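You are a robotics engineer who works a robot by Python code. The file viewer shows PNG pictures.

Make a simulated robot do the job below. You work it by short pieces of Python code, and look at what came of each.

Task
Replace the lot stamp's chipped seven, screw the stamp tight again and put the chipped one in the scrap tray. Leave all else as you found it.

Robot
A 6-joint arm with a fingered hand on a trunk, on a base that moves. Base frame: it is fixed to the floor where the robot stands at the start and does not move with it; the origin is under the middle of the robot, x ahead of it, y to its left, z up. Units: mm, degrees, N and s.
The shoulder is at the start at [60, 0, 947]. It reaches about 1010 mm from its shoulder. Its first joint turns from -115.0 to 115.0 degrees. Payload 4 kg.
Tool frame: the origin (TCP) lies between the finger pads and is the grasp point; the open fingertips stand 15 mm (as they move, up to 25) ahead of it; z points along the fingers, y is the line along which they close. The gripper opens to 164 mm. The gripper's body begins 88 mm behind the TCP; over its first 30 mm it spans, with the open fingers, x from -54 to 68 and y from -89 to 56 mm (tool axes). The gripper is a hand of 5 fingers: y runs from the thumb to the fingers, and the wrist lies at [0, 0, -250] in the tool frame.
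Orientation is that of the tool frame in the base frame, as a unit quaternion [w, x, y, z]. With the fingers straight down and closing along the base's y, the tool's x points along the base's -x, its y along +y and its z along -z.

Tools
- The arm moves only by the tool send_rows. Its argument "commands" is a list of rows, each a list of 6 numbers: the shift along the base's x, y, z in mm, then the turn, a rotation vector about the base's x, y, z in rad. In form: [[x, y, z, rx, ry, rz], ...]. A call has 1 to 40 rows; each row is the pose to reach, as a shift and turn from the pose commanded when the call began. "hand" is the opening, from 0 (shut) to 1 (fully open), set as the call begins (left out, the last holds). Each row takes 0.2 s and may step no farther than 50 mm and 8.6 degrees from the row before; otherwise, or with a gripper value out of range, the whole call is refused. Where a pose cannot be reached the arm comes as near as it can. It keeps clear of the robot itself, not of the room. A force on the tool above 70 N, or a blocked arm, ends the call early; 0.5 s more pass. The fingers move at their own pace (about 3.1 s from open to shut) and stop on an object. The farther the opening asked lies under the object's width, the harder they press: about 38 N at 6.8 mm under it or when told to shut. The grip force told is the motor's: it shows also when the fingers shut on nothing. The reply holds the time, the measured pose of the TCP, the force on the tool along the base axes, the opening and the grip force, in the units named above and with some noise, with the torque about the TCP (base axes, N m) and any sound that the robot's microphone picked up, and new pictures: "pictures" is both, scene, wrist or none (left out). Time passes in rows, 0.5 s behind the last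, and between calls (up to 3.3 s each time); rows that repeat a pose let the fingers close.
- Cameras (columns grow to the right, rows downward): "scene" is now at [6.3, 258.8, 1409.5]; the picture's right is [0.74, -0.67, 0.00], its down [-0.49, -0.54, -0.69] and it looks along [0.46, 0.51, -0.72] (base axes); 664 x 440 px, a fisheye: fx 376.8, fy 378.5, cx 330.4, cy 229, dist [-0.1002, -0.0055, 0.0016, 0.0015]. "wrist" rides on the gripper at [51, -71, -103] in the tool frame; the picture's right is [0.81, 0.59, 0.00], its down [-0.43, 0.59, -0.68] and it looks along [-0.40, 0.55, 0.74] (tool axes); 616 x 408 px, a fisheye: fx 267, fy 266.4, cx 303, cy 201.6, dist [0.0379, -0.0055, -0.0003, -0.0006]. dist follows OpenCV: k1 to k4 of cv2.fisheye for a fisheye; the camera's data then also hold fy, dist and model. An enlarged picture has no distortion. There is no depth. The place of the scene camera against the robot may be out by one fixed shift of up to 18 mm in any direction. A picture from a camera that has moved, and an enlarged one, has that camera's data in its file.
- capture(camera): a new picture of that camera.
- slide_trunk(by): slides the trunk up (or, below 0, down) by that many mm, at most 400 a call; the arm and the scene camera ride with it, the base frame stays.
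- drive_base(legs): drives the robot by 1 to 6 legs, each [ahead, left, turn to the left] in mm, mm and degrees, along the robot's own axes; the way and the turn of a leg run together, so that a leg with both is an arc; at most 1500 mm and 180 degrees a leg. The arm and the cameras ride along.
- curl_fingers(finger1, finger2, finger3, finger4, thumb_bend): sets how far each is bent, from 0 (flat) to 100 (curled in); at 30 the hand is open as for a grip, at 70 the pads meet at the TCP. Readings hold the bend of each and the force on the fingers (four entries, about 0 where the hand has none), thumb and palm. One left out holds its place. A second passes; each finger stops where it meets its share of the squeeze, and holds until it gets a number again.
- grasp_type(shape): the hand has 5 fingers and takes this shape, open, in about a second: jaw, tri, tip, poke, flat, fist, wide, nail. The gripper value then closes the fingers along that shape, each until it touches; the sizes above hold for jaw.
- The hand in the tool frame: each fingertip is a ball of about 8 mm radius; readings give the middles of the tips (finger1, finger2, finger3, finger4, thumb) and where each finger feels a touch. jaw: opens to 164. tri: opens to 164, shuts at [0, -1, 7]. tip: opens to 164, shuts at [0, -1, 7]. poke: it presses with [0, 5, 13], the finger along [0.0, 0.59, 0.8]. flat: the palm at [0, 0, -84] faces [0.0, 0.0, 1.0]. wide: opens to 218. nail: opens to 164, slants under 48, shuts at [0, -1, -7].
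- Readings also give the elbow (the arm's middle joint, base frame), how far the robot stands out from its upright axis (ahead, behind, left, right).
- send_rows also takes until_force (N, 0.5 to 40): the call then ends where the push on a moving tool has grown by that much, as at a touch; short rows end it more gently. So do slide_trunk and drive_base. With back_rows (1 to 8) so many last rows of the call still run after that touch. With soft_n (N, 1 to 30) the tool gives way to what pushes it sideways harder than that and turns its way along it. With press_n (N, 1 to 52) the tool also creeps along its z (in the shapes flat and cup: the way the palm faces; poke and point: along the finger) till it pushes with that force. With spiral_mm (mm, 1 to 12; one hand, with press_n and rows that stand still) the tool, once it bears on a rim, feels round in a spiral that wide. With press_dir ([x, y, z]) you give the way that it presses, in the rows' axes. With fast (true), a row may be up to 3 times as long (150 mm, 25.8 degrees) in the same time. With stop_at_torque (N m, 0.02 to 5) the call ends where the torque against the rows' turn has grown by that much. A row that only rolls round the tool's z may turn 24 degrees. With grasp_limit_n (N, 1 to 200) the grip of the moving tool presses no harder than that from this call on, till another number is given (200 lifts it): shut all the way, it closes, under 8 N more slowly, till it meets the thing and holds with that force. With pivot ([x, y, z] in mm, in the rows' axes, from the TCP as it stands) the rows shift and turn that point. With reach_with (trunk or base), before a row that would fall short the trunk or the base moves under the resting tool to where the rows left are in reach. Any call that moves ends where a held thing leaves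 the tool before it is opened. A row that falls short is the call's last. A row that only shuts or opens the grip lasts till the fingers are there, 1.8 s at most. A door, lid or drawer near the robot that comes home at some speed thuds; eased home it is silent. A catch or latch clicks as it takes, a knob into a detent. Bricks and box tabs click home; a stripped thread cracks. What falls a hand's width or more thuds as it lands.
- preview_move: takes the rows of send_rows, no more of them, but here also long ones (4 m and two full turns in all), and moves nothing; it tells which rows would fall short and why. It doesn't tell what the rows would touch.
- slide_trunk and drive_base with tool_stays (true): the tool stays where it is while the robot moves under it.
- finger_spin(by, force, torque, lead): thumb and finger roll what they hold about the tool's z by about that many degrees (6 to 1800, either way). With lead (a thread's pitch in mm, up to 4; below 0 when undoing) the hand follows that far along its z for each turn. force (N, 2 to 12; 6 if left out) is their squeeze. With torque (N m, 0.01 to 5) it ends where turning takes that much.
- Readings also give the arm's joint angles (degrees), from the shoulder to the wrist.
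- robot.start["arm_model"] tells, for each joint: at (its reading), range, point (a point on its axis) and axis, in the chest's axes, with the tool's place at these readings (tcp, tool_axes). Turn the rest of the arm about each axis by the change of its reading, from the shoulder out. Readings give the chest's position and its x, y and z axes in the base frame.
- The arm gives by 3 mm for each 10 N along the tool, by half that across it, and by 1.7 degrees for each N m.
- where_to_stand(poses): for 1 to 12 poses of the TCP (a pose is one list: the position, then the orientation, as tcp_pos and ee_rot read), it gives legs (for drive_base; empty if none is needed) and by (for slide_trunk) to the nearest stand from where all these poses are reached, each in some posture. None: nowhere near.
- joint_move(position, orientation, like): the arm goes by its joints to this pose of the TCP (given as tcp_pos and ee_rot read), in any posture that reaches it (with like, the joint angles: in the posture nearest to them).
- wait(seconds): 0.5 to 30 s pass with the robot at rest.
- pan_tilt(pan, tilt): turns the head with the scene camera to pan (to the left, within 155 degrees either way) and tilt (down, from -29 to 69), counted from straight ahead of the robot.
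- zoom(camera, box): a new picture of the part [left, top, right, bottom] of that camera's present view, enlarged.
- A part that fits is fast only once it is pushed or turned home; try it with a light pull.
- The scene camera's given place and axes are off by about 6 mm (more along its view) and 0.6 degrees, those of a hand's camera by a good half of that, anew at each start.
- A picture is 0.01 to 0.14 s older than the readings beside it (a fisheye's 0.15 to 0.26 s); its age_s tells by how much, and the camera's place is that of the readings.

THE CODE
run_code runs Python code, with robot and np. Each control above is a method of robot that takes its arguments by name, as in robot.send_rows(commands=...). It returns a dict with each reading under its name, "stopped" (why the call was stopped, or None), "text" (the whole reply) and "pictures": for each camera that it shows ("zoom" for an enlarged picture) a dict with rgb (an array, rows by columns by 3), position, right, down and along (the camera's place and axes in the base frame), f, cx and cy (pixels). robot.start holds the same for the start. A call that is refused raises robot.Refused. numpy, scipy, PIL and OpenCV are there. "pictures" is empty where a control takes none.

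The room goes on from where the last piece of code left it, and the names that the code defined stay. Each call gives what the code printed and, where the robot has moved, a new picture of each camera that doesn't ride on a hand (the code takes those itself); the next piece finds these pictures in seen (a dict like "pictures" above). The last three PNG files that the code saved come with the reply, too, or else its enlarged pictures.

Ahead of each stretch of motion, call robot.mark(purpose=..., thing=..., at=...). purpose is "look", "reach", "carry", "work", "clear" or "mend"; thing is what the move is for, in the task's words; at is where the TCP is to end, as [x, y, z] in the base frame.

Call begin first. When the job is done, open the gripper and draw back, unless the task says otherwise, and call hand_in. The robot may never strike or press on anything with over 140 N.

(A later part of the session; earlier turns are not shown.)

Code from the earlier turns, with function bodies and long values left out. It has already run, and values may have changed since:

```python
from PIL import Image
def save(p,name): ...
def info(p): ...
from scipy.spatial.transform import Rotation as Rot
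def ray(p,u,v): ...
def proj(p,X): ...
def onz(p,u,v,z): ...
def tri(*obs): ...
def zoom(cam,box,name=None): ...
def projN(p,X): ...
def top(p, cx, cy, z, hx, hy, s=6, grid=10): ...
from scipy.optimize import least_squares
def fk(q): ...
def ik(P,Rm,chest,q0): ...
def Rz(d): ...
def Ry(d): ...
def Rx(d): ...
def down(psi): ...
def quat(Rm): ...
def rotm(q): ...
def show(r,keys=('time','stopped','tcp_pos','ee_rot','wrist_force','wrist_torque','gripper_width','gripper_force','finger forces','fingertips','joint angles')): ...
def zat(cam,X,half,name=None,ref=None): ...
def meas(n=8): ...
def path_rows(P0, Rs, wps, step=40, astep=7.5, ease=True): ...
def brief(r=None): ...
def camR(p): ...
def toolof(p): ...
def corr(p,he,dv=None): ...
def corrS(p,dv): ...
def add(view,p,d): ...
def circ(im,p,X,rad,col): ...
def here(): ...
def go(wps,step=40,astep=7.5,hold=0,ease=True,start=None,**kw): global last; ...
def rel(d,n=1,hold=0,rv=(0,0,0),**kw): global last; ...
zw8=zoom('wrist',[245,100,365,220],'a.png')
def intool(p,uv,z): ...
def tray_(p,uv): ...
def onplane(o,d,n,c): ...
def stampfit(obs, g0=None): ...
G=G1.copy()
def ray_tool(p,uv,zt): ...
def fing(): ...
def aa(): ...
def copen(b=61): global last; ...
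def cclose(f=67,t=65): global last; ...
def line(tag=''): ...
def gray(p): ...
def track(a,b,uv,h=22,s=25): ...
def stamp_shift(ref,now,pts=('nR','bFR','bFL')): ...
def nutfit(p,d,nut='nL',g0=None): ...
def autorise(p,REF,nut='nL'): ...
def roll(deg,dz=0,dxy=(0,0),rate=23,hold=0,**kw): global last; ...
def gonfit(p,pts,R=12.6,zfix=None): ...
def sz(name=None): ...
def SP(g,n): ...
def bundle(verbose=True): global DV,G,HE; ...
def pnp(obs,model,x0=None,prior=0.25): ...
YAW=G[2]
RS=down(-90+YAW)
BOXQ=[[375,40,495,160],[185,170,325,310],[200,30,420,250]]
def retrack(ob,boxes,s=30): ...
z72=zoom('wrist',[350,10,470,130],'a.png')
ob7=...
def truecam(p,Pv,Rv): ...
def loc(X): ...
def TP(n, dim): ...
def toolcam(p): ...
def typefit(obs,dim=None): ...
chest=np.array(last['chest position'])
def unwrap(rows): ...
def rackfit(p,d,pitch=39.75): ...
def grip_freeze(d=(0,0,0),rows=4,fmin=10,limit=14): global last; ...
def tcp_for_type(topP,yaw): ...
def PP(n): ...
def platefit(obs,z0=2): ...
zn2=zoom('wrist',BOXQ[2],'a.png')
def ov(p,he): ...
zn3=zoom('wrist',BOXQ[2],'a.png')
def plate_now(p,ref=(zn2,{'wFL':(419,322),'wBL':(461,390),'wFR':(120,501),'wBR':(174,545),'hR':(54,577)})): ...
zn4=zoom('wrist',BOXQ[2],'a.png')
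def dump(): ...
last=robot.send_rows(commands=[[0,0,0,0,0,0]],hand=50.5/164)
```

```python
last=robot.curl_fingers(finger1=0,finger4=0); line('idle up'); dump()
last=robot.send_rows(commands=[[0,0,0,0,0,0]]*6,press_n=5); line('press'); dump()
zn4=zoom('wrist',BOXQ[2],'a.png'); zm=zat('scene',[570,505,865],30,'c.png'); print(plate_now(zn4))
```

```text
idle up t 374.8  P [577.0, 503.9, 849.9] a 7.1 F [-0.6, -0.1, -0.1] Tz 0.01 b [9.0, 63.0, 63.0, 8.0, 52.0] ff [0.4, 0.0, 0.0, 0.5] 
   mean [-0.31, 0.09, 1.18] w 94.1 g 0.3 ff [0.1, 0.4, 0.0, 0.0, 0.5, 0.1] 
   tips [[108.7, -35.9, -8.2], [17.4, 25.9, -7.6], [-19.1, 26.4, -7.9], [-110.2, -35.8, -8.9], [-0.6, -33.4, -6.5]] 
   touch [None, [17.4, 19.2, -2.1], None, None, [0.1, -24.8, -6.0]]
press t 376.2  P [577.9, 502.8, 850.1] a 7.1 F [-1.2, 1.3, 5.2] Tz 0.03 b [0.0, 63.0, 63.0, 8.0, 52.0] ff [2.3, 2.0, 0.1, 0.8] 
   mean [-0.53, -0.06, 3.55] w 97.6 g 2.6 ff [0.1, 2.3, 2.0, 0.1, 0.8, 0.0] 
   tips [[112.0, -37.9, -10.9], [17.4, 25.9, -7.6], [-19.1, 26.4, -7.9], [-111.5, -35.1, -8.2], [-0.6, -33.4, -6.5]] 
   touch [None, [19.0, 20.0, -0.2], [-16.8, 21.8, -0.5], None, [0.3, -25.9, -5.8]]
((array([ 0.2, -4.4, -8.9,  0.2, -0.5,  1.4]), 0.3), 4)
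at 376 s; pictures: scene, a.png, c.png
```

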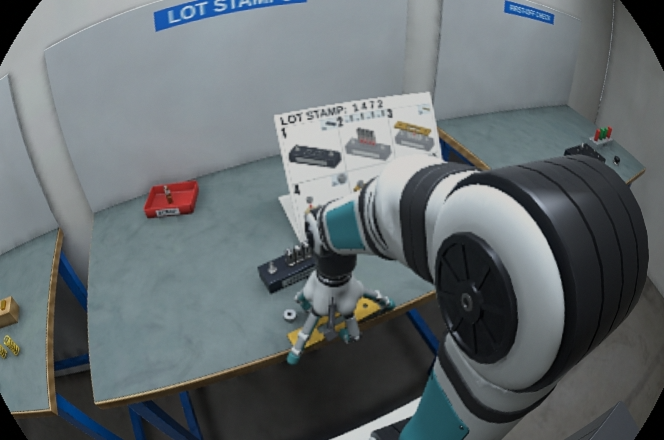

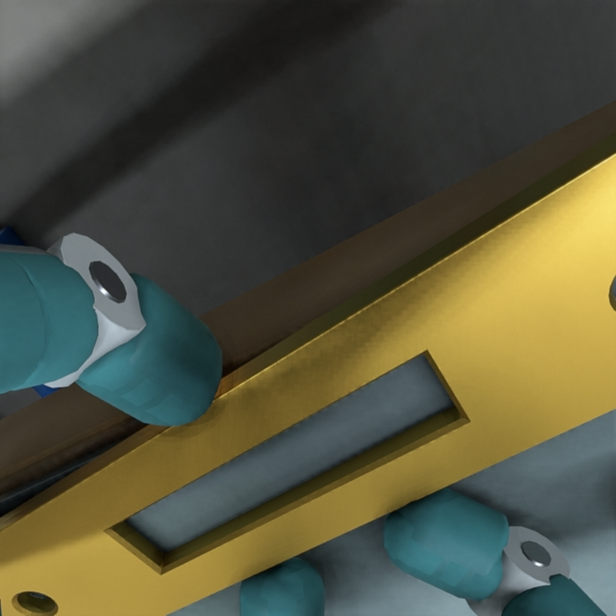

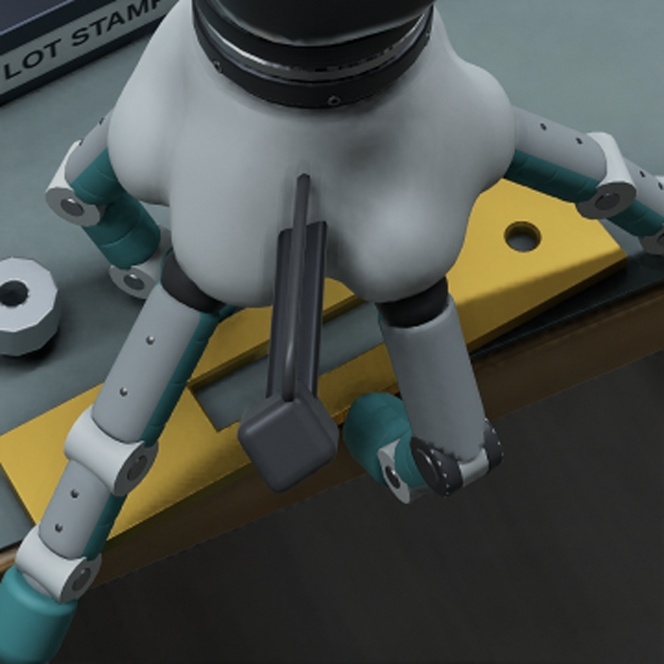

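```python
last=robot.send_rows(commands=[[0,0,0,0,0,0],[0,0,-0.5,0,0,0],[0,0,-0.8,0,0,0]],hand=41/164,grasp_limit_n=14); line('close'); dump()
if last['gripper_force']<9 and max(last['bend'][0],last['bend'][3])<12:
    last=robot.wait(seconds=0.5); line('wait'); dump()
last=robot.curl_fingers(finger1=0,finger4=0); line('freeze'); dump()
zn5=zoom('wrist',BOXQ[2],'a.png'); zm=zat('scene',[570,505,865],30,'c.png'); print(plate_now(zn5))
```

```text
close t 377.3  P [576.6, 502.5, 848.5] a 7.0 F [-0.9, 1.5, 7.3] Tz 0.02 b [15.0, 64.0, 65.0, 10.0, 52.0] ff [8.4, 6.2, 3.0, 12.2] 
   mean None w 47.3 g 14.2 ff [0.8, 8.4, 6.2, 3.0, 12.2, 0.0] 
   tips [[100.7, -33.8, -0.7], [16.7, 25.0, -9.1], [-15.4, 23.6, -9.0], [-108.0, -35.2, -7.3], [0.5, -32.1, -6.5]] 
   touch [[95.7, -25.5, -7.6], [17.2, 18.3, -1.7], [-15.8, 18.2, -2.3], [-108.8, -35.0, 0.3], [-0.8, -26.0, -4.9]]
freeze t 378.2  P [576.6, 502.6, 848.4] a 7.1 F [-1.5, 0.0, 5.4] Tz 0.0 b [8.0, 65.0, 65.0, 2.0, 52.0] ff [8.1, 7.1, 0.5, 13.1] 
   mean [-1.48, 0.78, 6.18] w 94.5 g 14.6 ff [0.0, 8.1, 7.1, 0.5, 13.1, 0.0] 
   tips [[109.6, -36.9, -7.9], [16.7, 25.0, -9.1], [-15.4, 23.6, -9.0], [-110.2, -35.6, -8.1], [0.5, -32.1, -6.5]] 
   touch [None, [16.3, 18.8, -0.6], [-17.0, 18.2, -1.9], [-110.0, -35.7, -2.0], [-1.4, -26.4, -4.6]]
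((array([ 0.1, -4.8, -9.6,  0.2, -0.5,  1.4]), 0.3), 4)
at 378 s; pictures: scene, a.png, c.png
```

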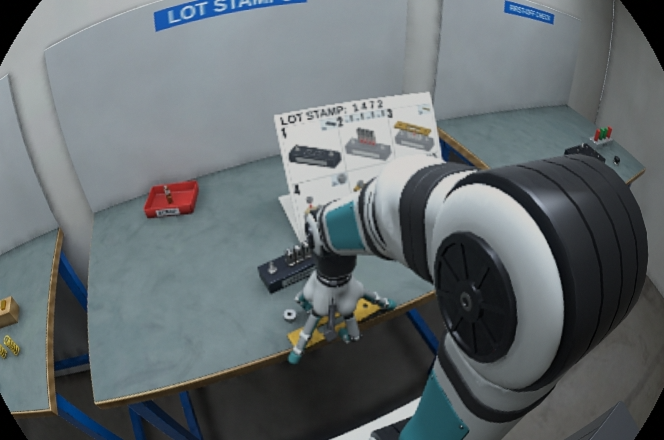

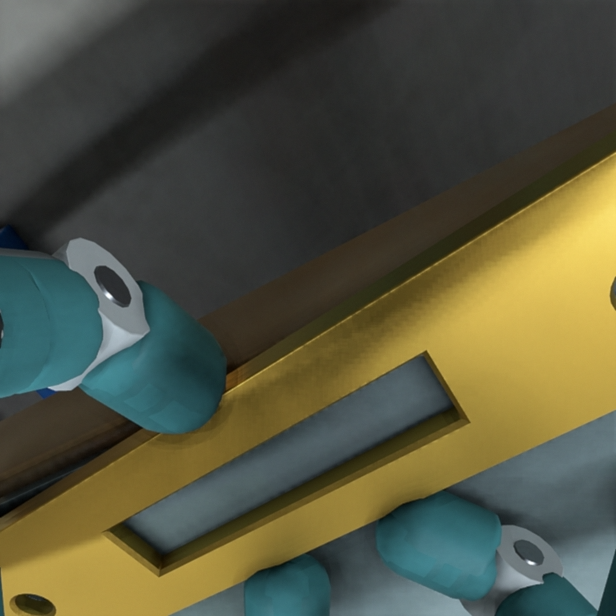

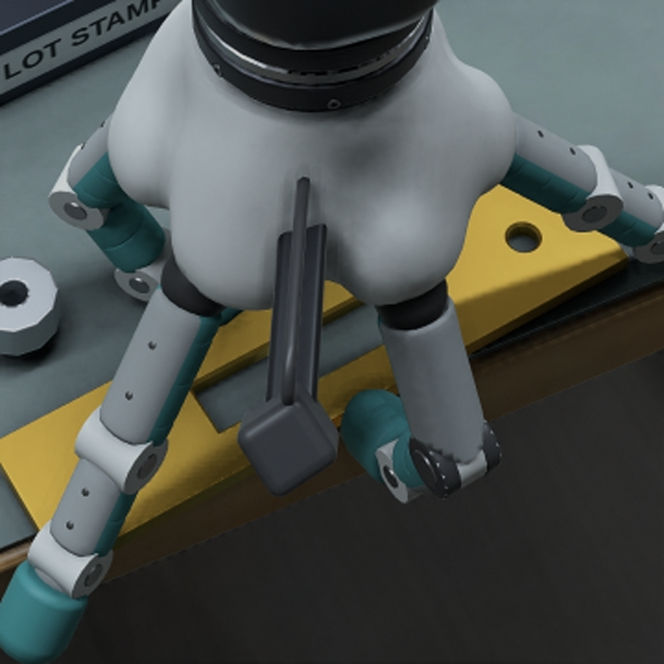

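```python
robot.mark(purpose='mend',thing="the stamp's plate",at=[583,503,858])
rel([0,0,8],n=6,hold=3); line('lift'); dump()
zn6=zoom('wrist',BOXQ[2],'a.png'); zm=zat('scene',[570,505,865],45,'c.png'); print(plate_now(zn6))
```

```text
lift t 380.1  P [576.2, 504.7, 854.8] a 7.1 F [1.1, 0.2, -3.6] Tz -0.03 b [6.0, 64.0, 64.0, 9.0, 53.0] ff [4.5, 5.6, 0.0, 9.8] 
   mean [-0.11, -0.1, -3.61] w 94.9 g 9.7 ff [0.0, 4.5, 5.6, 0.0, 9.8, 0.1] 
   tips [[109.6, -36.9, -7.9], [14.4, 25.7, -7.3], [-15.6, 24.6, -7.4], [-109.1, -35.2, -8.1], [0.1, -30.1, -7.4]] 
   touch [None, [15.9, 18.6, 0.9], [-17.4, 17.7, -0.8], None, [0.2, -25.3, -7.9]]
((array([-0.2, -3.5, -8.1,  4.1, -1.7,  2.5]), 0.9), 4)
at 380 s; pictures: scene, a.png, c.png
```

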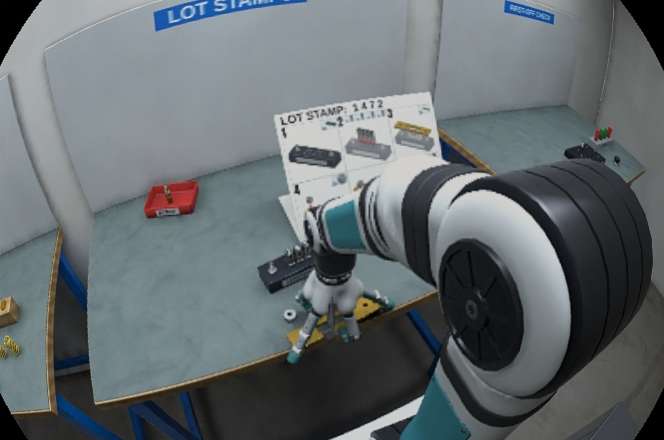

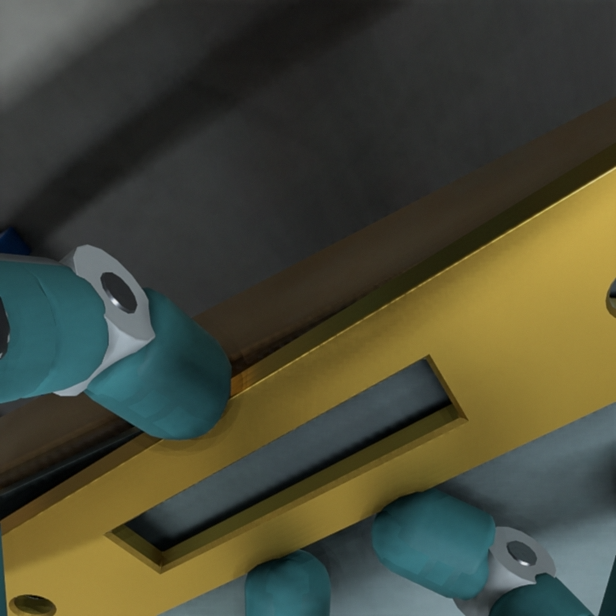

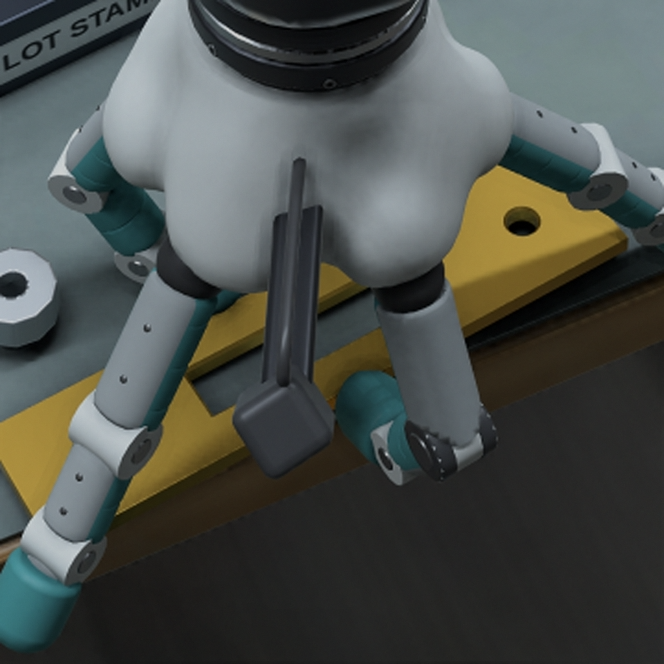

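```python
za_=zoom('wrist',[370,50,490,170],'a.png'); zb_=zoom('wrist',[165,180,285,300],'b.png')
w=robot.capture(camera='wrist')['pictures']['wrist']; Image.fromarray(w['rgb']).resize((1232,816),Image.LANCZOS).save('c.png')
```

```text
at 380 s; pictures: a.png, b.png, c.png
```

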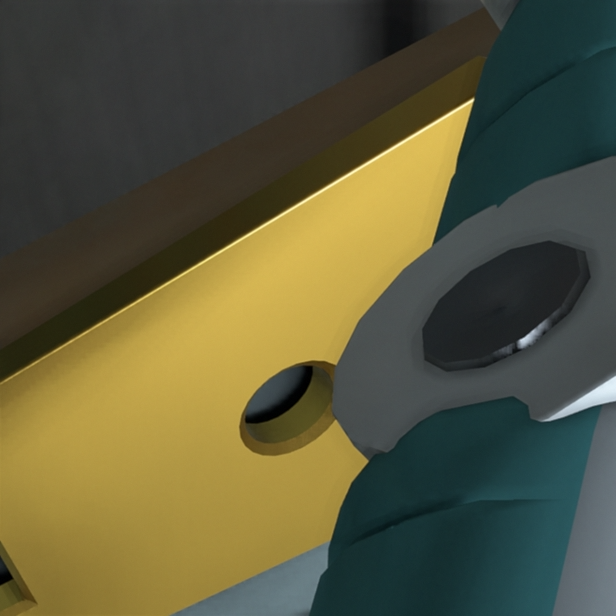

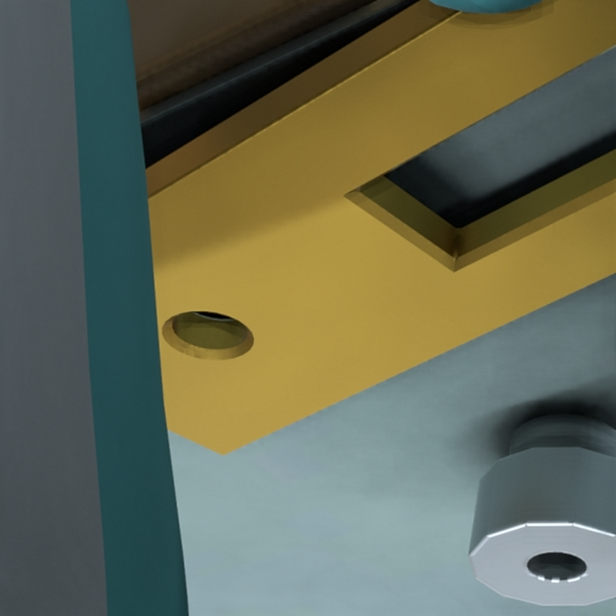

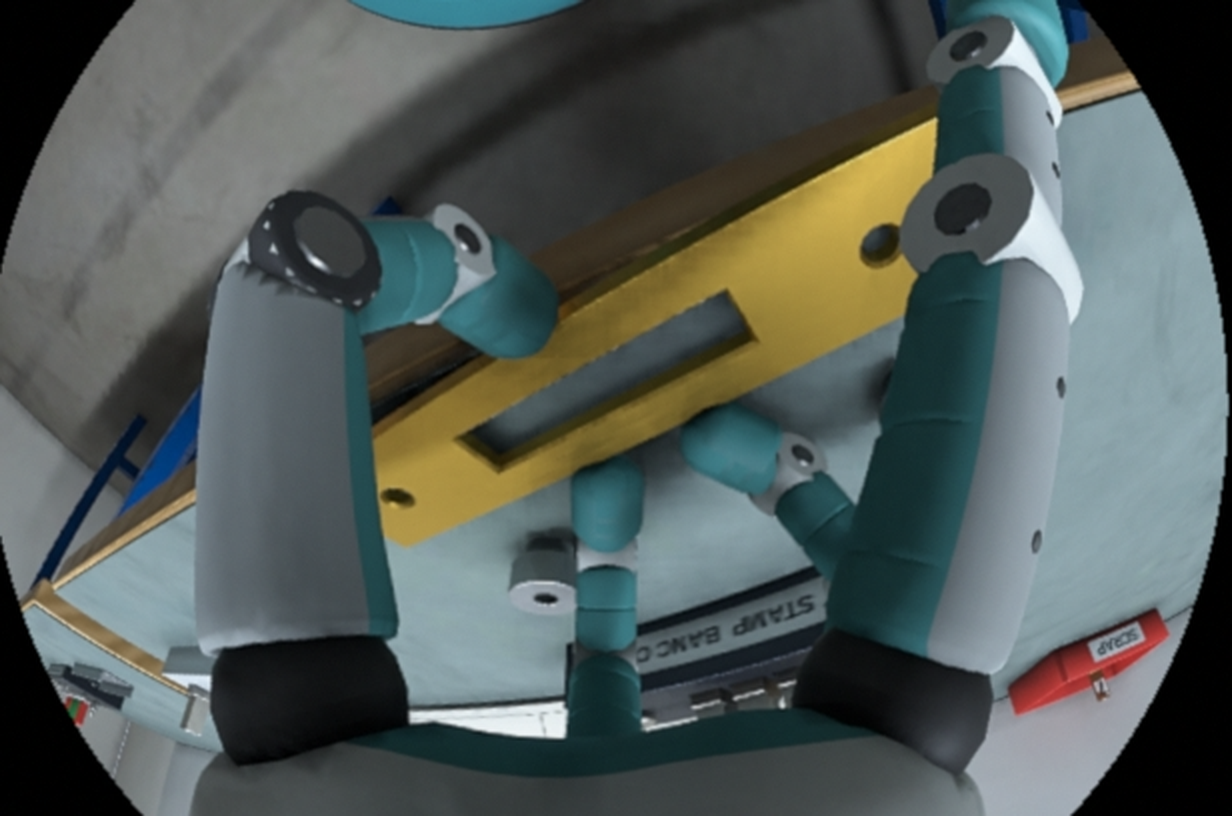

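```python
def platefit2(obs,lines,z0=-8):
    def res(x):
        Rr=Rot.from_rotvec(np.radians(x[3:6])).as_matrix(); out=[]
        for p,d in obs:
            q=toolcam(p)
            for n,uv in d.items(): out+=list(proj(q,x[:3]+Rr@PP(n))-np.array(uv))
        for p,side,uv in lines:
            q=toolcam(p); a=proj(q,x[:3]+Rr@(PP('p'+side+'L')*[.6,1,1])); b=proj(q,x[:3]+Rr@(PP('p'+side+'R')*[.6,1,1])); t=(b-a)/np.linalg.norm(b-a); v=np.array(uv)-a
            out.append(t[0]*v[1]-t[1]*v[0])
        return np.array(out)
    s=least_squares(res,np.r_[0,-3,z0,0,0,0]); return s.x,round(float(np.sqrt(np.mean(s.fun**2))),1),np.sqrt(np.diag(np.linalg.inv(s.jac.T@s.jac)))
obPL=[(za_,{'hL':(291,408),'wBL':(35,601)}),(zb_,{'wFR':(345,195),'wBR':(455,270),'hR':(208,335),'pBR':(226,455)}),(zn6,{'wFL':(429,354),'wBL':(467,421),'wFR':(106,535),'wBR':(162,573)})]
lines=[(za_,'F',(0,381)),(za_,'F',(476,97)),(za_,'B',(170,616)),(za_,'B',(330,542)),(zb_,'F',(148,200)),(zb_,'F',(465,12)),(zb_,'B',(616,271))]
xP,e,sd=platefit2(obPL,lines); print(xP,e,sd)
def tcp_for_plate(c,yaw,x=None):
    x=xP if x is None else x
    Rm=down(-90+yaw)@Rot.from_rotvec(np.radians(x[3:6])).as_matrix().T; return np.array(c)-Rm@x[:3],Rm
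Pp,Rp=tcp_for_plate(SP(G,'c'),YAW); print(Pp,Rot.from_matrix(Rp@RS.T).as_rotvec(degrees=True))
print(ik(Pp+[0,0,50],Rp,chest,[0,10,0,100,0,60,0]))
```

```text
[-0.2 -4.3 -9.1  4.9 -0.6  1.8] 1.4 [0.1 0.1 0.1 0.2 0.1 0.1]
[737.4 502.7 890.5] [ 1.2 -4.8  1.8]
(array([  5.2,   9.6,   0. , 108. ,   1.9,  57.7, -14.9]), 0.0)
at 380 s; pictures: none, as the robot has not moved
```

```python
robot.mark(purpose='carry',thing="the stamp's plate",at=Pp.tolist())
P0,Rs=here(); Rh=Rot.from_rotvec(0.5*Rot.from_matrix(Rp@Rs.T).as_rotvec()).as_matrix()@Rs
go([([583,504,868],Rs),([590,504,886],Rh),([625,503.5,915],Rp),([675,503,934],Rp),(Pp+[0,0,43],Rp)],step=13,hold=3); line('hover'); dump()
BOXP=[[370,50,490,170],[165,180,285,300],BOXQ[2]]
o2=retrack(obPL,BOXP,s=25); print([len(d) for p,d in o2]); print(platefit2(o2,[]))
save(o2[2][0],'a.png'); zS5=zat('scene',[731,500,915],50,'b.png')
```

```text
hover t 384.2  P [737.6, 501.9, 933.8] a 8.7 F [-0.4, 0.0, -2.9] Tz 0.0 b [7.0, 64.0, 64.0, 9.0, 53.0] ff [4.3, 5.6, 0.0, 10.0] 
   mean [0.17, 0.33, -3.53] w 94.9 g 10.0 ff [0.0, 4.3, 5.6, 0.0, 10.0, 0.0] 
   tips [[109.6, -36.9, -7.9], [14.4, 25.7, -7.3], [-15.6, 24.6, -7.4], [-109.1, -35.2, -8.1], [0.1, -30.1, -7.4]] 
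   touch [None, [16.3, 19.5, 1.3], [-17.7, 17.2, -0.2], None, [0.2, -25.8, -6.8]]
[0, 4, 3]
(array([-0.1, -4.3, -8.8,  6.8, -2.3,  1.9]), 1.4, array([0.2, 0.2, 0.3, 0.4, 0.2, 0.1]))
at 384 s; pictures: scene, a.png, b.png
```

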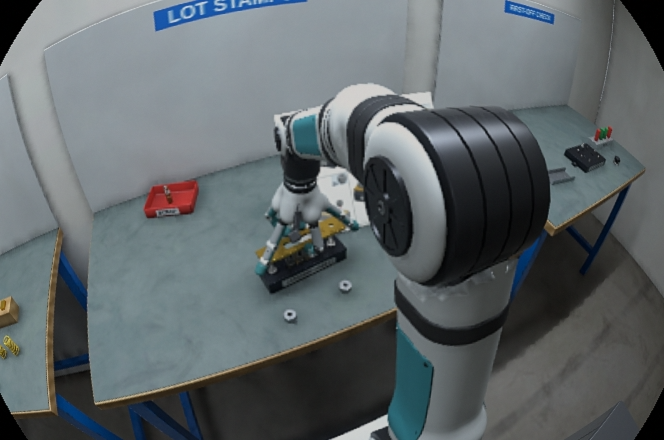

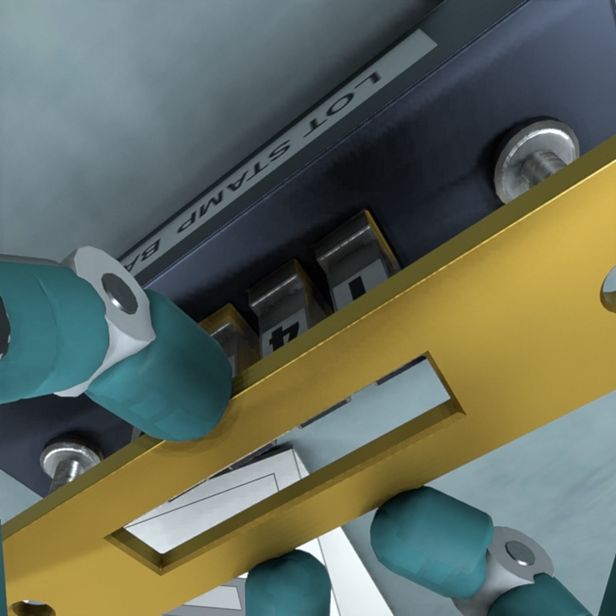

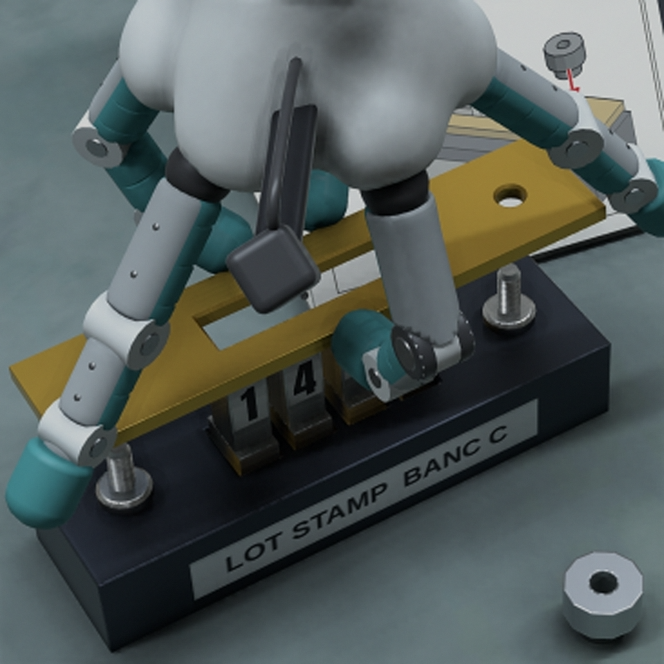

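```python
zA=zoom('wrist',[350,10,490,170],'a.png'); zB=zoom('wrist',[165,160,305,300],'b.png'); zC=o2[2][0]
```

```text
at 384 s; pictures: a.png, b.png
```

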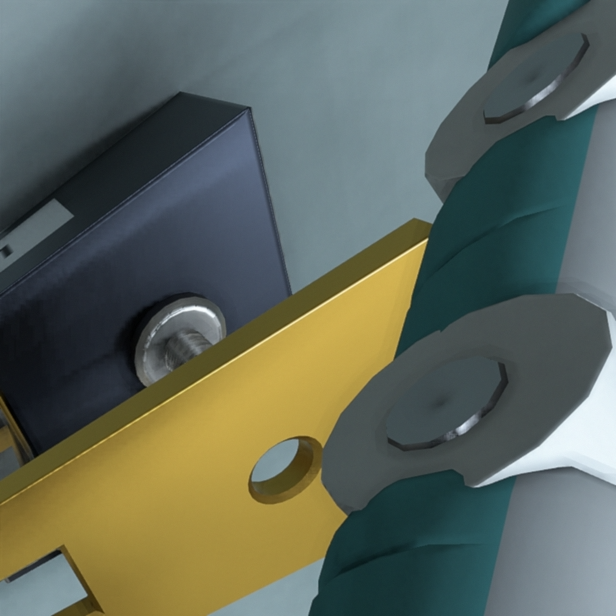

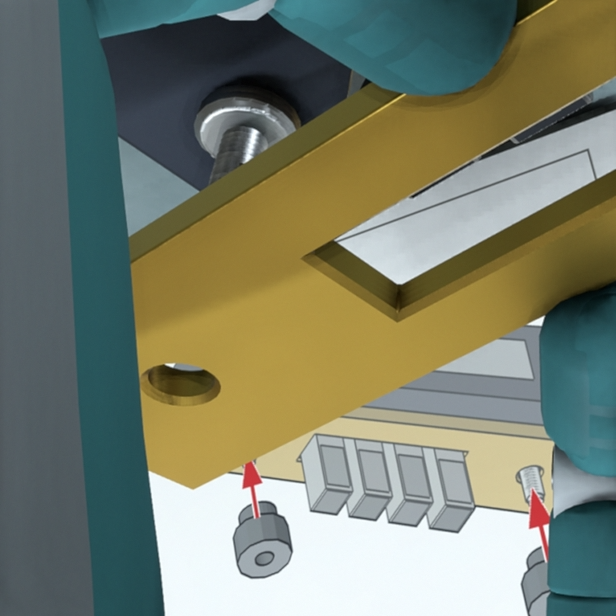

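```python
Pv7,Rv7,_=pnp(ob7,lambda n:SP(G,n)); o,d=ray(truecam(z72,Pv7,Rv7),237,354); s=SP(G,'sL'); t=((s[:2]-o[:2])@d[:2])/(d[:2]@d[:2]); CH=loc(o+t*d)[2]; print('collar',loc(o+t*d))
def SP2(n):
    if n[0]=='k': X=SP(G,'s'+n[1]).copy(); X[2]=G[3]+CH; return X
    if n[0]=='q': return np.array([G[0],G[1],G[3]])+Rz(G[2])@np.array([-11.9,{'1':38.3,'4':18.3,'7':-1.8}[n[1]],G[6]])
    return SP(G,n)
obS=[(zA,{'bFL':(181,92),'tFL':(250,107),'kL':(182,345)}),(zB,{'kR':(246,129)}),(zC,{'q1':(367,208),'q4':(296,257),'q7':(230,303)})]
Pv,Rv,e=pnp(obS,SP2); print(Pv,Rot.from_matrix(Rv@RS.T).as_rotvec(degrees=True),e,here()[0])
obPL=[(zA,{'hL':(286,470),'wFL':(65,544)}),(zB,{'wFR':(302,258),'wBR':(399,321),'hR':(181,384),'pBR':(193,488)}),(zC,{'wFL':(429,351),'wBL':(467,414),'wFR':(105,537),'wBR':(161,575)})]
lines=[(zA,'F',(0,504)),(zA,'F',(427,238)),(zA,'B',(208,616)),(zA,'B',(323,558)),(zB,'F',(131,263)),(zB,'F',(405,94)),(zB,'B',(542,317))]
xP,e,sd=platefit2(obPL,lines); print(xP,e)
def report(Pv,Rv,x):
    Rr=Rot.from_rotvec(np.radians(x[3:6])).as_matrix()
    for n in ('hL','hR','wFL','wBL'): print(n,loc(Pv+Rv@(x[:3]+Rr@PP(n))),end=' ')
    print()
report(Pv,Rv,xP); print('want hL',loc(SP(G,'hL')))
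Pp,Rp=tcp_for_plate(SP(G,'c'),YAW); print(Pp-Pv,Rot.from_matrix(Rp@Rv.T).as_rotvec(degrees=True))
qs=corrS(zS5,DV['s1'])
for n,uv in {'hR':(510,195),'pBL':(10,369),'pFR':(605,208),'wBL':(196,319),'wFL':(221,349)}.items():
    Rr=Rot.from_rotvec(np.radians(xP[3:6])).as_matrix(); print(n,proj(qs,Pv+Rv@(xP[:3]+Rr@PP(n)))-uv,end=' ')
for n,uv in {'sR':(509,270),'bFL':(113,652),'bFR':(609,411)}.items(): print(n,proj(qs,SP(G,n))-uv,end=' ')
```

```text
collar [-0.3 72.1 39.4]
[738.1 502.2 934.2] [ 1.1 -4.8  1.6] 3.0 [737.8 502.  934.1]
[ 0.1 -4.2 -8.7  6.3 -2.3  1.9] 0.9
hL [ 1.2 71.3 86.4] hR [  0.2 -71.8  91. ] wFL [-8.2 38.  87.7] wBL [10.1 37.9 87.2] 
want hL [-0.  71.6 45.3]
[ -0.6   0.5 -43.2] [ 2.  -1.2  0.4]
hR [-1.5 -1.4] pBL [-2.4 -4.1] pFR [-0.8 -4.4] wBL [-4.9 -4.5] wFL [-3.1  0.5] sR [-0.2 -0. ] bFL [-1.9 -0.8] bFR [-0.3 -0. ]
at 384 s; pictures: none, as the robot has not moved
```

```python
BOXP=[[350,10,490,170],[165,160,305,300],BOXQ[2]]
Pc,Rc=here()
go([(Pp+[0,0,31],(Rp@Rv.T)@Rc)],start=(Pv,Rc),step=4,hold=3); line('low'); dump()
zA2=zoom('wrist',BOXP[0],'a.png'); zB2=zoom('wrist',BOXP[1],'b.png'); zC2=zoom('wrist',BOXP[2],'c.png')
def retr(ob,pics,h=14,s=40,cmin=0.75):
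    out=[]
    for (p,d),q in zip(ob,pics):
        dd={}
        for n,uv in d.items():
            if min(uv)<h+1 or max(uv)>616-h-2: continue
            sh,c=track(p,q,uv,h=h,s=s)
            if c>cmin: dd[n]=np.array(uv)+sh
        out.append((q,dd))
    return out
o2=retr(obPL,[zA2,zB2,zC2],s=15); print([{n:np.round(v).tolist() for n,v in d.items()} for p,d in o2]); print(platefit2(o2,[]))
o3=retr(obS,[zA2,zB2,zC2],s=50); print([{n:np.round(v).tolist() for n,v in d.items()} for p,d in o3])
```

```text
low t 385.9  P [737.9, 502.9, 921.7] a 9.2 F [0.7, -0.4, -2.6] Tz 0.02 b [7.0, 64.0, 64.0, 9.0, 53.0] ff [4.4, 5.8, 0.0, 10.3] 
   mean [0.06, -0.11, -2.89] w 94.9 g 10.2 ff [0.0, 4.4, 5.8, 0.0, 10.3, 0.0] 
   tips [[109.6, -36.9, -7.9], [14.4, 25.7, -7.3], [-15.6, 24.6, -7.4], [-109.1, -35.2, -8.1], [0.1, -30.1, -7.4]] 
   touch [None, [16.1, 18.9, 0.5], [-16.5, 17.9, -0.1], None, [0.4, -24.7, -6.8]]
[{'hL': [286.0, 471.0], 'wFL': [66.0, 546.0]}, {'wFR': [302.0, 260.0], 'wBR': [399.0, 322.0], 'hR': [182.0, 385.0], 'pBR': [191.0, 488.0]}, {'wFL': [430.0, 353.0], 'wBL': [467.0, 415.0], 'wFR': [105.0, 538.0], 'wBR': [161.0, 575.0]}]
(array([ 0.1, -3.9, -8.7,  7.8, -2.6,  2.2]), 0.9, array([0.1, 0.1, 0.1, 0.4, 0.1, 0.1]))
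[{'bFL': [184.0, 99.0], 'tFL': [266.0, 118.0]}, {}, {'q1': [365.0, 231.0], 'q4': [290.0, 282.0], 'q7': [220.0, 330.0]}]
at 386 s; pictures: scene, a.png, b.png, c.png
```

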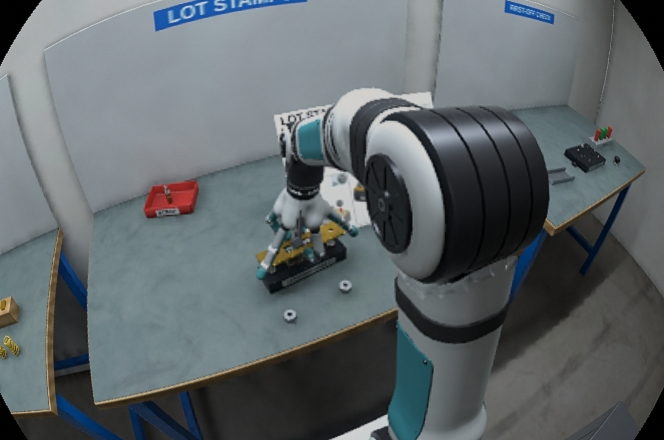

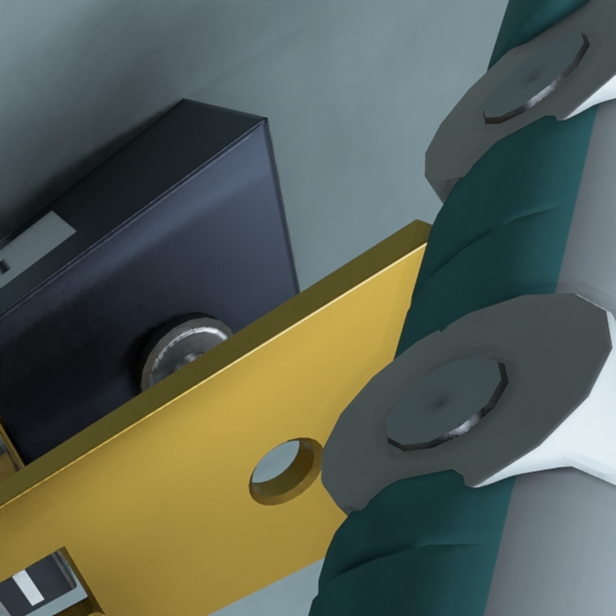

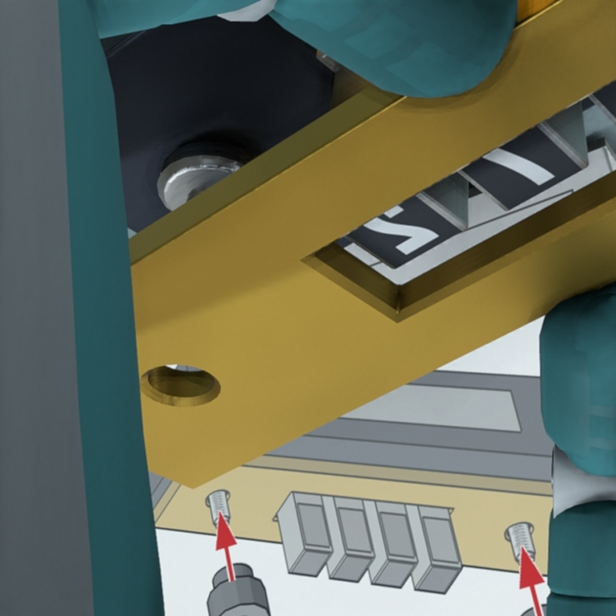

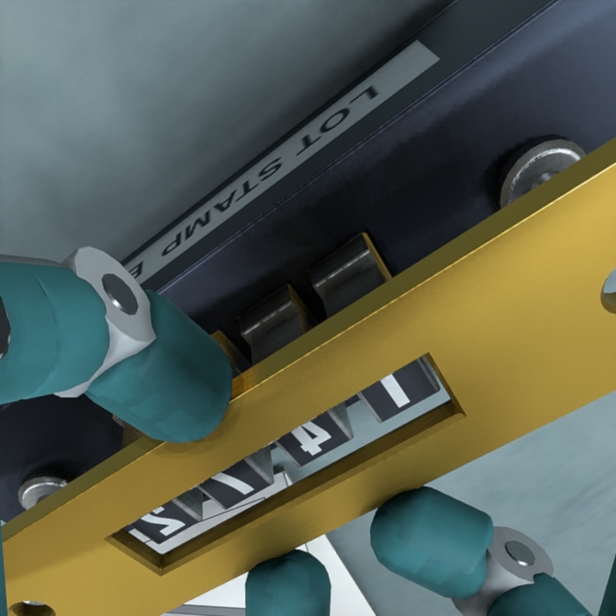

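```python
obS2=[(zA2,{'bFL':(184,99),'tFL':(266,118)}),(zB2,{'7BL':(580,168),'7BR':(507,210),'2BL':(465,227),'2BR':(395,268)}),(zC2,{'1BL':(441,388),'1BR':(383,423),'4BL':(353,436),'4BR':(299,467),'q1':(365,231),'q4':(290,282),'q7':(220,330)})]
Pv,Rv,e=pnp(obS2,SP2); print(Pv,Rot.from_matrix(Rv@RS.T).as_rotvec(degrees=True),e,here()[0])
lines2=[(zA2,'F',(0,507)),(zA2,'F',(427,239)),(zA2,'B',(208,616)),(zA2,'B',(323,559)),(zB2,'F',(131,265)),(zB2,'F',(403,97)),(zB2,'B',(542,318))]
xP,e,sd=platefit2(o2,lines2); print(xP,e); report(Pv,Rv,xP)
Pp,Rp=tcp_for_plate(SP(G,'c'),YAW); print(Pp-Pv,Rot.from_matrix(Rp@Rv.T).as_rotvec(degrees=True))
```

```text
[738.8 503.2 920.8] [ 3.1 -5.8  2. ] 2.3 [738.2 503.4 921.6]
[ 0.  -4.1 -8.9  6.6 -2.4  2. ] 1.2
hL [ 1.4 71.9 75.3] hR [  1.4 -71.3  75.2] wFL [-7.7 38.6 75.3] wBL [10.6 38.6 75.2] 
[ -1.3  -0.5 -29.9] [-0.  -0.4 -0. ]
at 386 s; pictures: none, as the robot has not moved
```

```python
robot.mark(purpose='work',thing="the stamp's plate",at=Pp.tolist())
rows=[[-1.3,-0.5,-0.5]]+[[-1.3,-0.5,-z] for z in (2.5,5,8,11,14,16.5,19,22,25,27.5,30,32,34)]
last=robot.send_rows(commands=[r+[0,0,0] for r in rows],until_force=2.8); line('down'); dump()
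zA3=zoom('wrist',BOXP[0],'a.png'); zC3=zoom('wrist',BOXP[2],'b.png'); zS5=zat('scene',[731,500,900],50,'c.png')
```

```text
down t 389.3 stopped in row 14: the force on the tool changed by as much as was asked; the commanded pose now lies on the row's line, as far along as the tool got P [736.2, 502.2, 892.2] a 9.2 F [1.6, 0.5, -2.5] Tz -0.02 b [7.0, 64.0, 64.0, 9.0, 53.0] ff [4.9, 6.2, 0.0, 9.9] 
   mean None w 94.9 g 10.7 ff [0.0, 4.9, 6.2, 0.0, 9.9, 0.0] 
   tips [[109.6, -36.9, -7.9], [14.4, 25.7, -7.3], [-15.6, 24.6, -7.4], [-109.1, -35.2, -8.1], [0.1, -30.1, -7.4]] 
   touch [None, [16.3, 18.9, 1.8], [-16.4, 18.6, -0.2], None, [-0.5, -24.8, -7.4]]
at 389 s; pictures: scene, a.png, b.png, c.png
```

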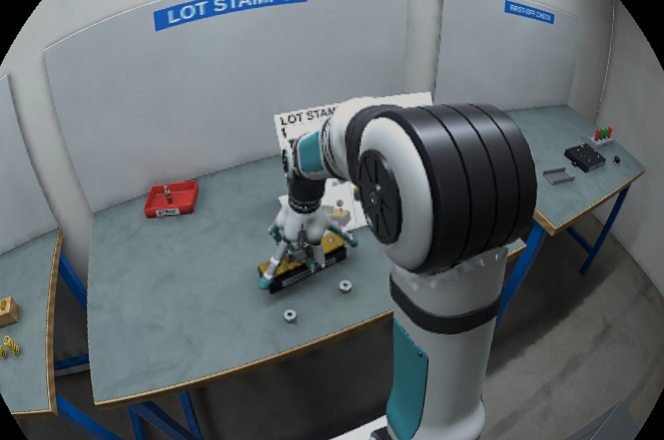

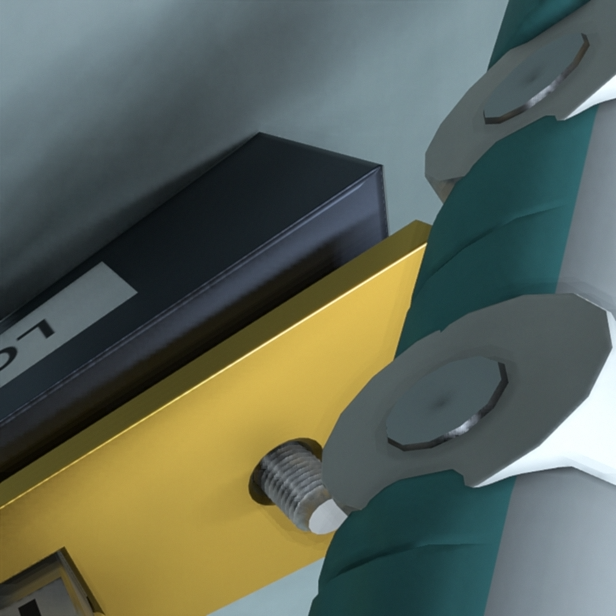

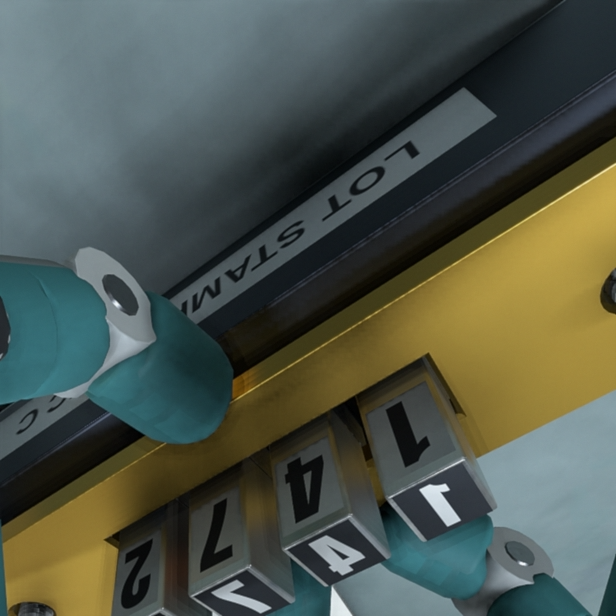

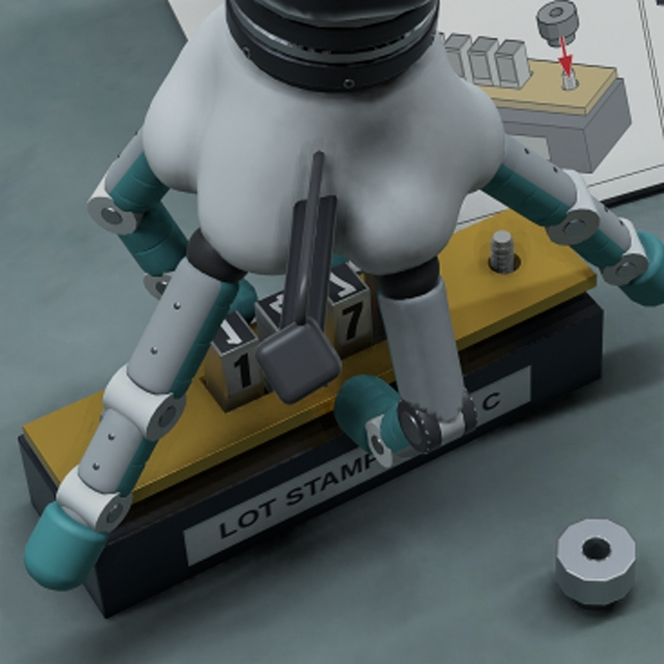

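```python
robot.mark(purpose='clear',thing="the stamp's plate",at=[736,502,935])
last=robot.send_rows(commands=[[0,0,0.3,0,0,0]]*3,hand=55/164); line('open'); dump()
zC4=zoom('wrist',BOXP[2],'a.png')
```

```text
open t 391.6  P [735.2, 502.7, 892.0] a 9.1 F [1.2, 0.6, 2.2] Tz 0.02 b [0.0, 59.0, 59.0, 0.0, 50.0] ff [0.0, 0.1, 0.0, 2.0] 
   mean [0.02, 0.35, 0.77] w 54.8 g 0.2 ff [0.0, 0.0, 0.1, 0.0, 2.0, 0.1] 
   tips [[111.9, -35.7, -10.0], [21.4, 28.8, -3.1], [-19.9, 28.6, -3.7], [-112.2, -35.8, -11.1], [-0.7, -34.5, -3.1]] 
   touch [None, None, None, None, [-4.9, -31.1, 3.8]]
at 392 s; pictures: scene, a.png
```

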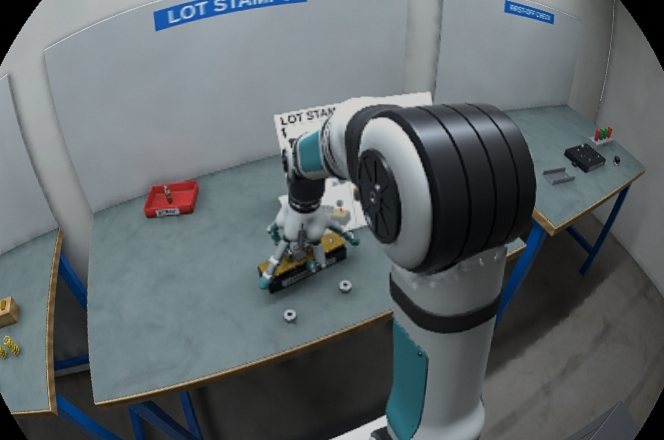

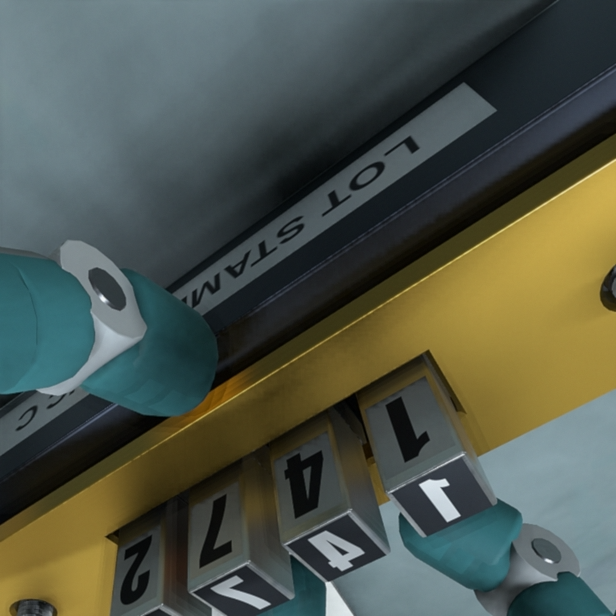

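```python
P0,Rs=here()
rows=[[0,0,2,0,0,0],[0,0,6,0,0,0],[0,0,16,0,0,0],[0,0,34,0,0,0],[0,0,50,0,0,0]]
more=path_rows(P0+[0,0,50],Rs,[([700,525,950],RS),([630,572,940],RS),([617,578.8,928],RS)],step=32)
rows+=[(np.array(r)+[0,0,50,0,0,0]).tolist() for r in more]
robot.mark(purpose='reach',thing="the stamp's left nut",at=[617,578.8,872.5])
last=robot.send_rows(commands=rows,hand=68/164); line('over nut')
last=robot.grasp_type(shape='tip')
go([([617,578.8,897],RS)],step=2.8,hold=2,hand=0.26); line('hover')
zl1=zoom('wrist',[235,70,375,210],'a.png'); zS6=zat('scene',[700,510,890],65,'b.png')
```

```text
over nut t 394.2  P [617.7, 579.3, 926.4] a 6.9 F [0.6, 0.9, 0.1] Tz 0.05 b [0.0, 54.0, 54.0, 0.0, 51.0] ff [0.0, 0.0, 0.0, 0.0] 
hover t 398.3  P [617.3, 578.8, 895.3] a 6.9 F [0.1, -0.9, -0.3] Tz -0.02 b [0.0, 60.0, 60.0, 0.0, 60.0] ff [0.1, 0.0, 0.0, 0.1]
at 398 s; pictures: scene, a.png, b.png
```

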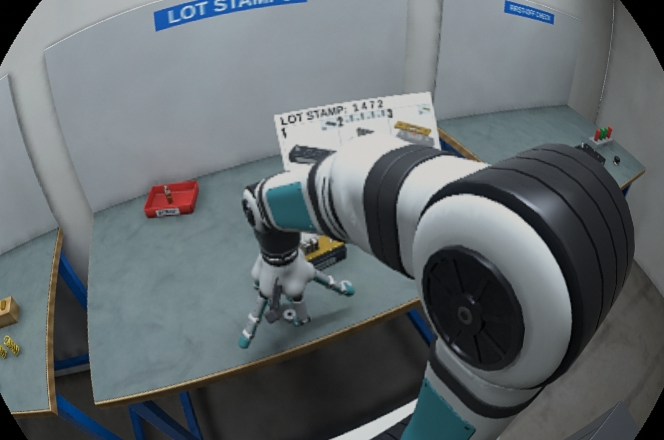

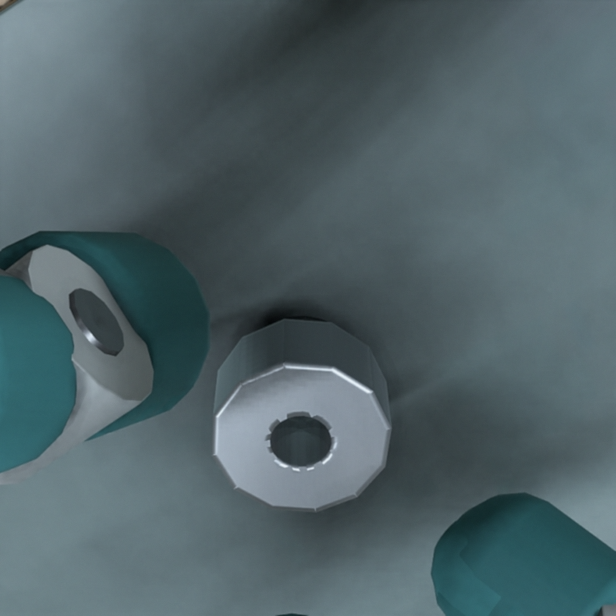

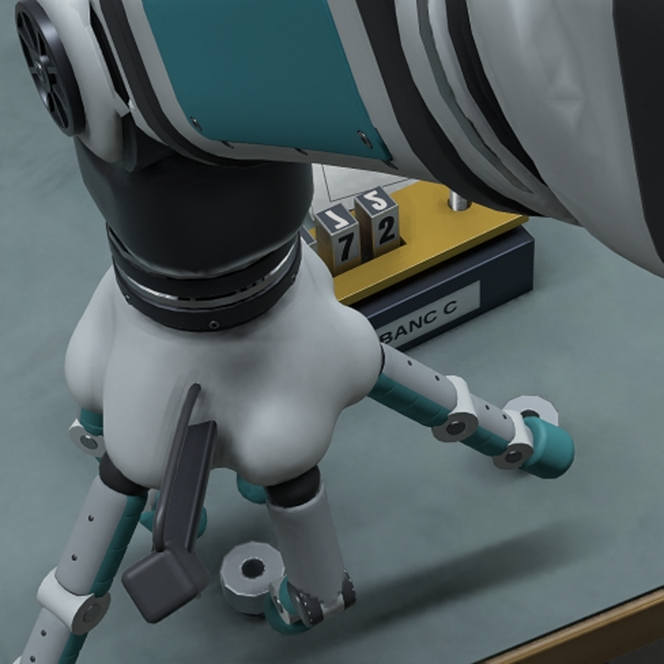

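```python
o=gonfit(zl1,[(216,453),(217,415),(244,380),(285,366),(332,368),(371,391),(391,428),(386,464),(357,497),(316,511),(272,508),(236,488)],R=12.7); print(o,here()[0])
P,Rm=here(); zt_=P[2]-873.8; t=ray_tool(zl1,(301,441),zt_); print(t, ray_tool(zw8,(292,470),0))
t=(t+o[0])/2
d=Rm@(t-np.array([0.6,0,-1.5])); print(d)
rows=[[d[0],d[1],d[2]*0.25],[d[0],d[1],d[2]*0.7],list(d),list(d),list(d)]
last=robot.send_rows(commands=[[float(v) for v in r]+[0,0,0] for r in rows],hand=0.21); line('down')
zl2=zoom('wrist',[245,100,365,220],'a.png')
```

```text
(array([-0.7,  1.7, 23.1]), array([  1.9,  -0.5, -23.1]), np.float64(872.55), 1.3) [616.8 578.  895.5]
[-0.2  0.8 21.7] [-0.6 -0.4  0. ]
[  1.4  -1.  -23.9]
down t 399.7  P [617.6, 576.9, 873.2] a 6.9 F [0.0, 0.2, -1.0] Tz 0.02 b [4.0, 62.0, 62.0, 1.0, 62.0] ff [0.0, 0.1, 0.1, 0.0]
at 400 s; pictures: scene, a.png
```

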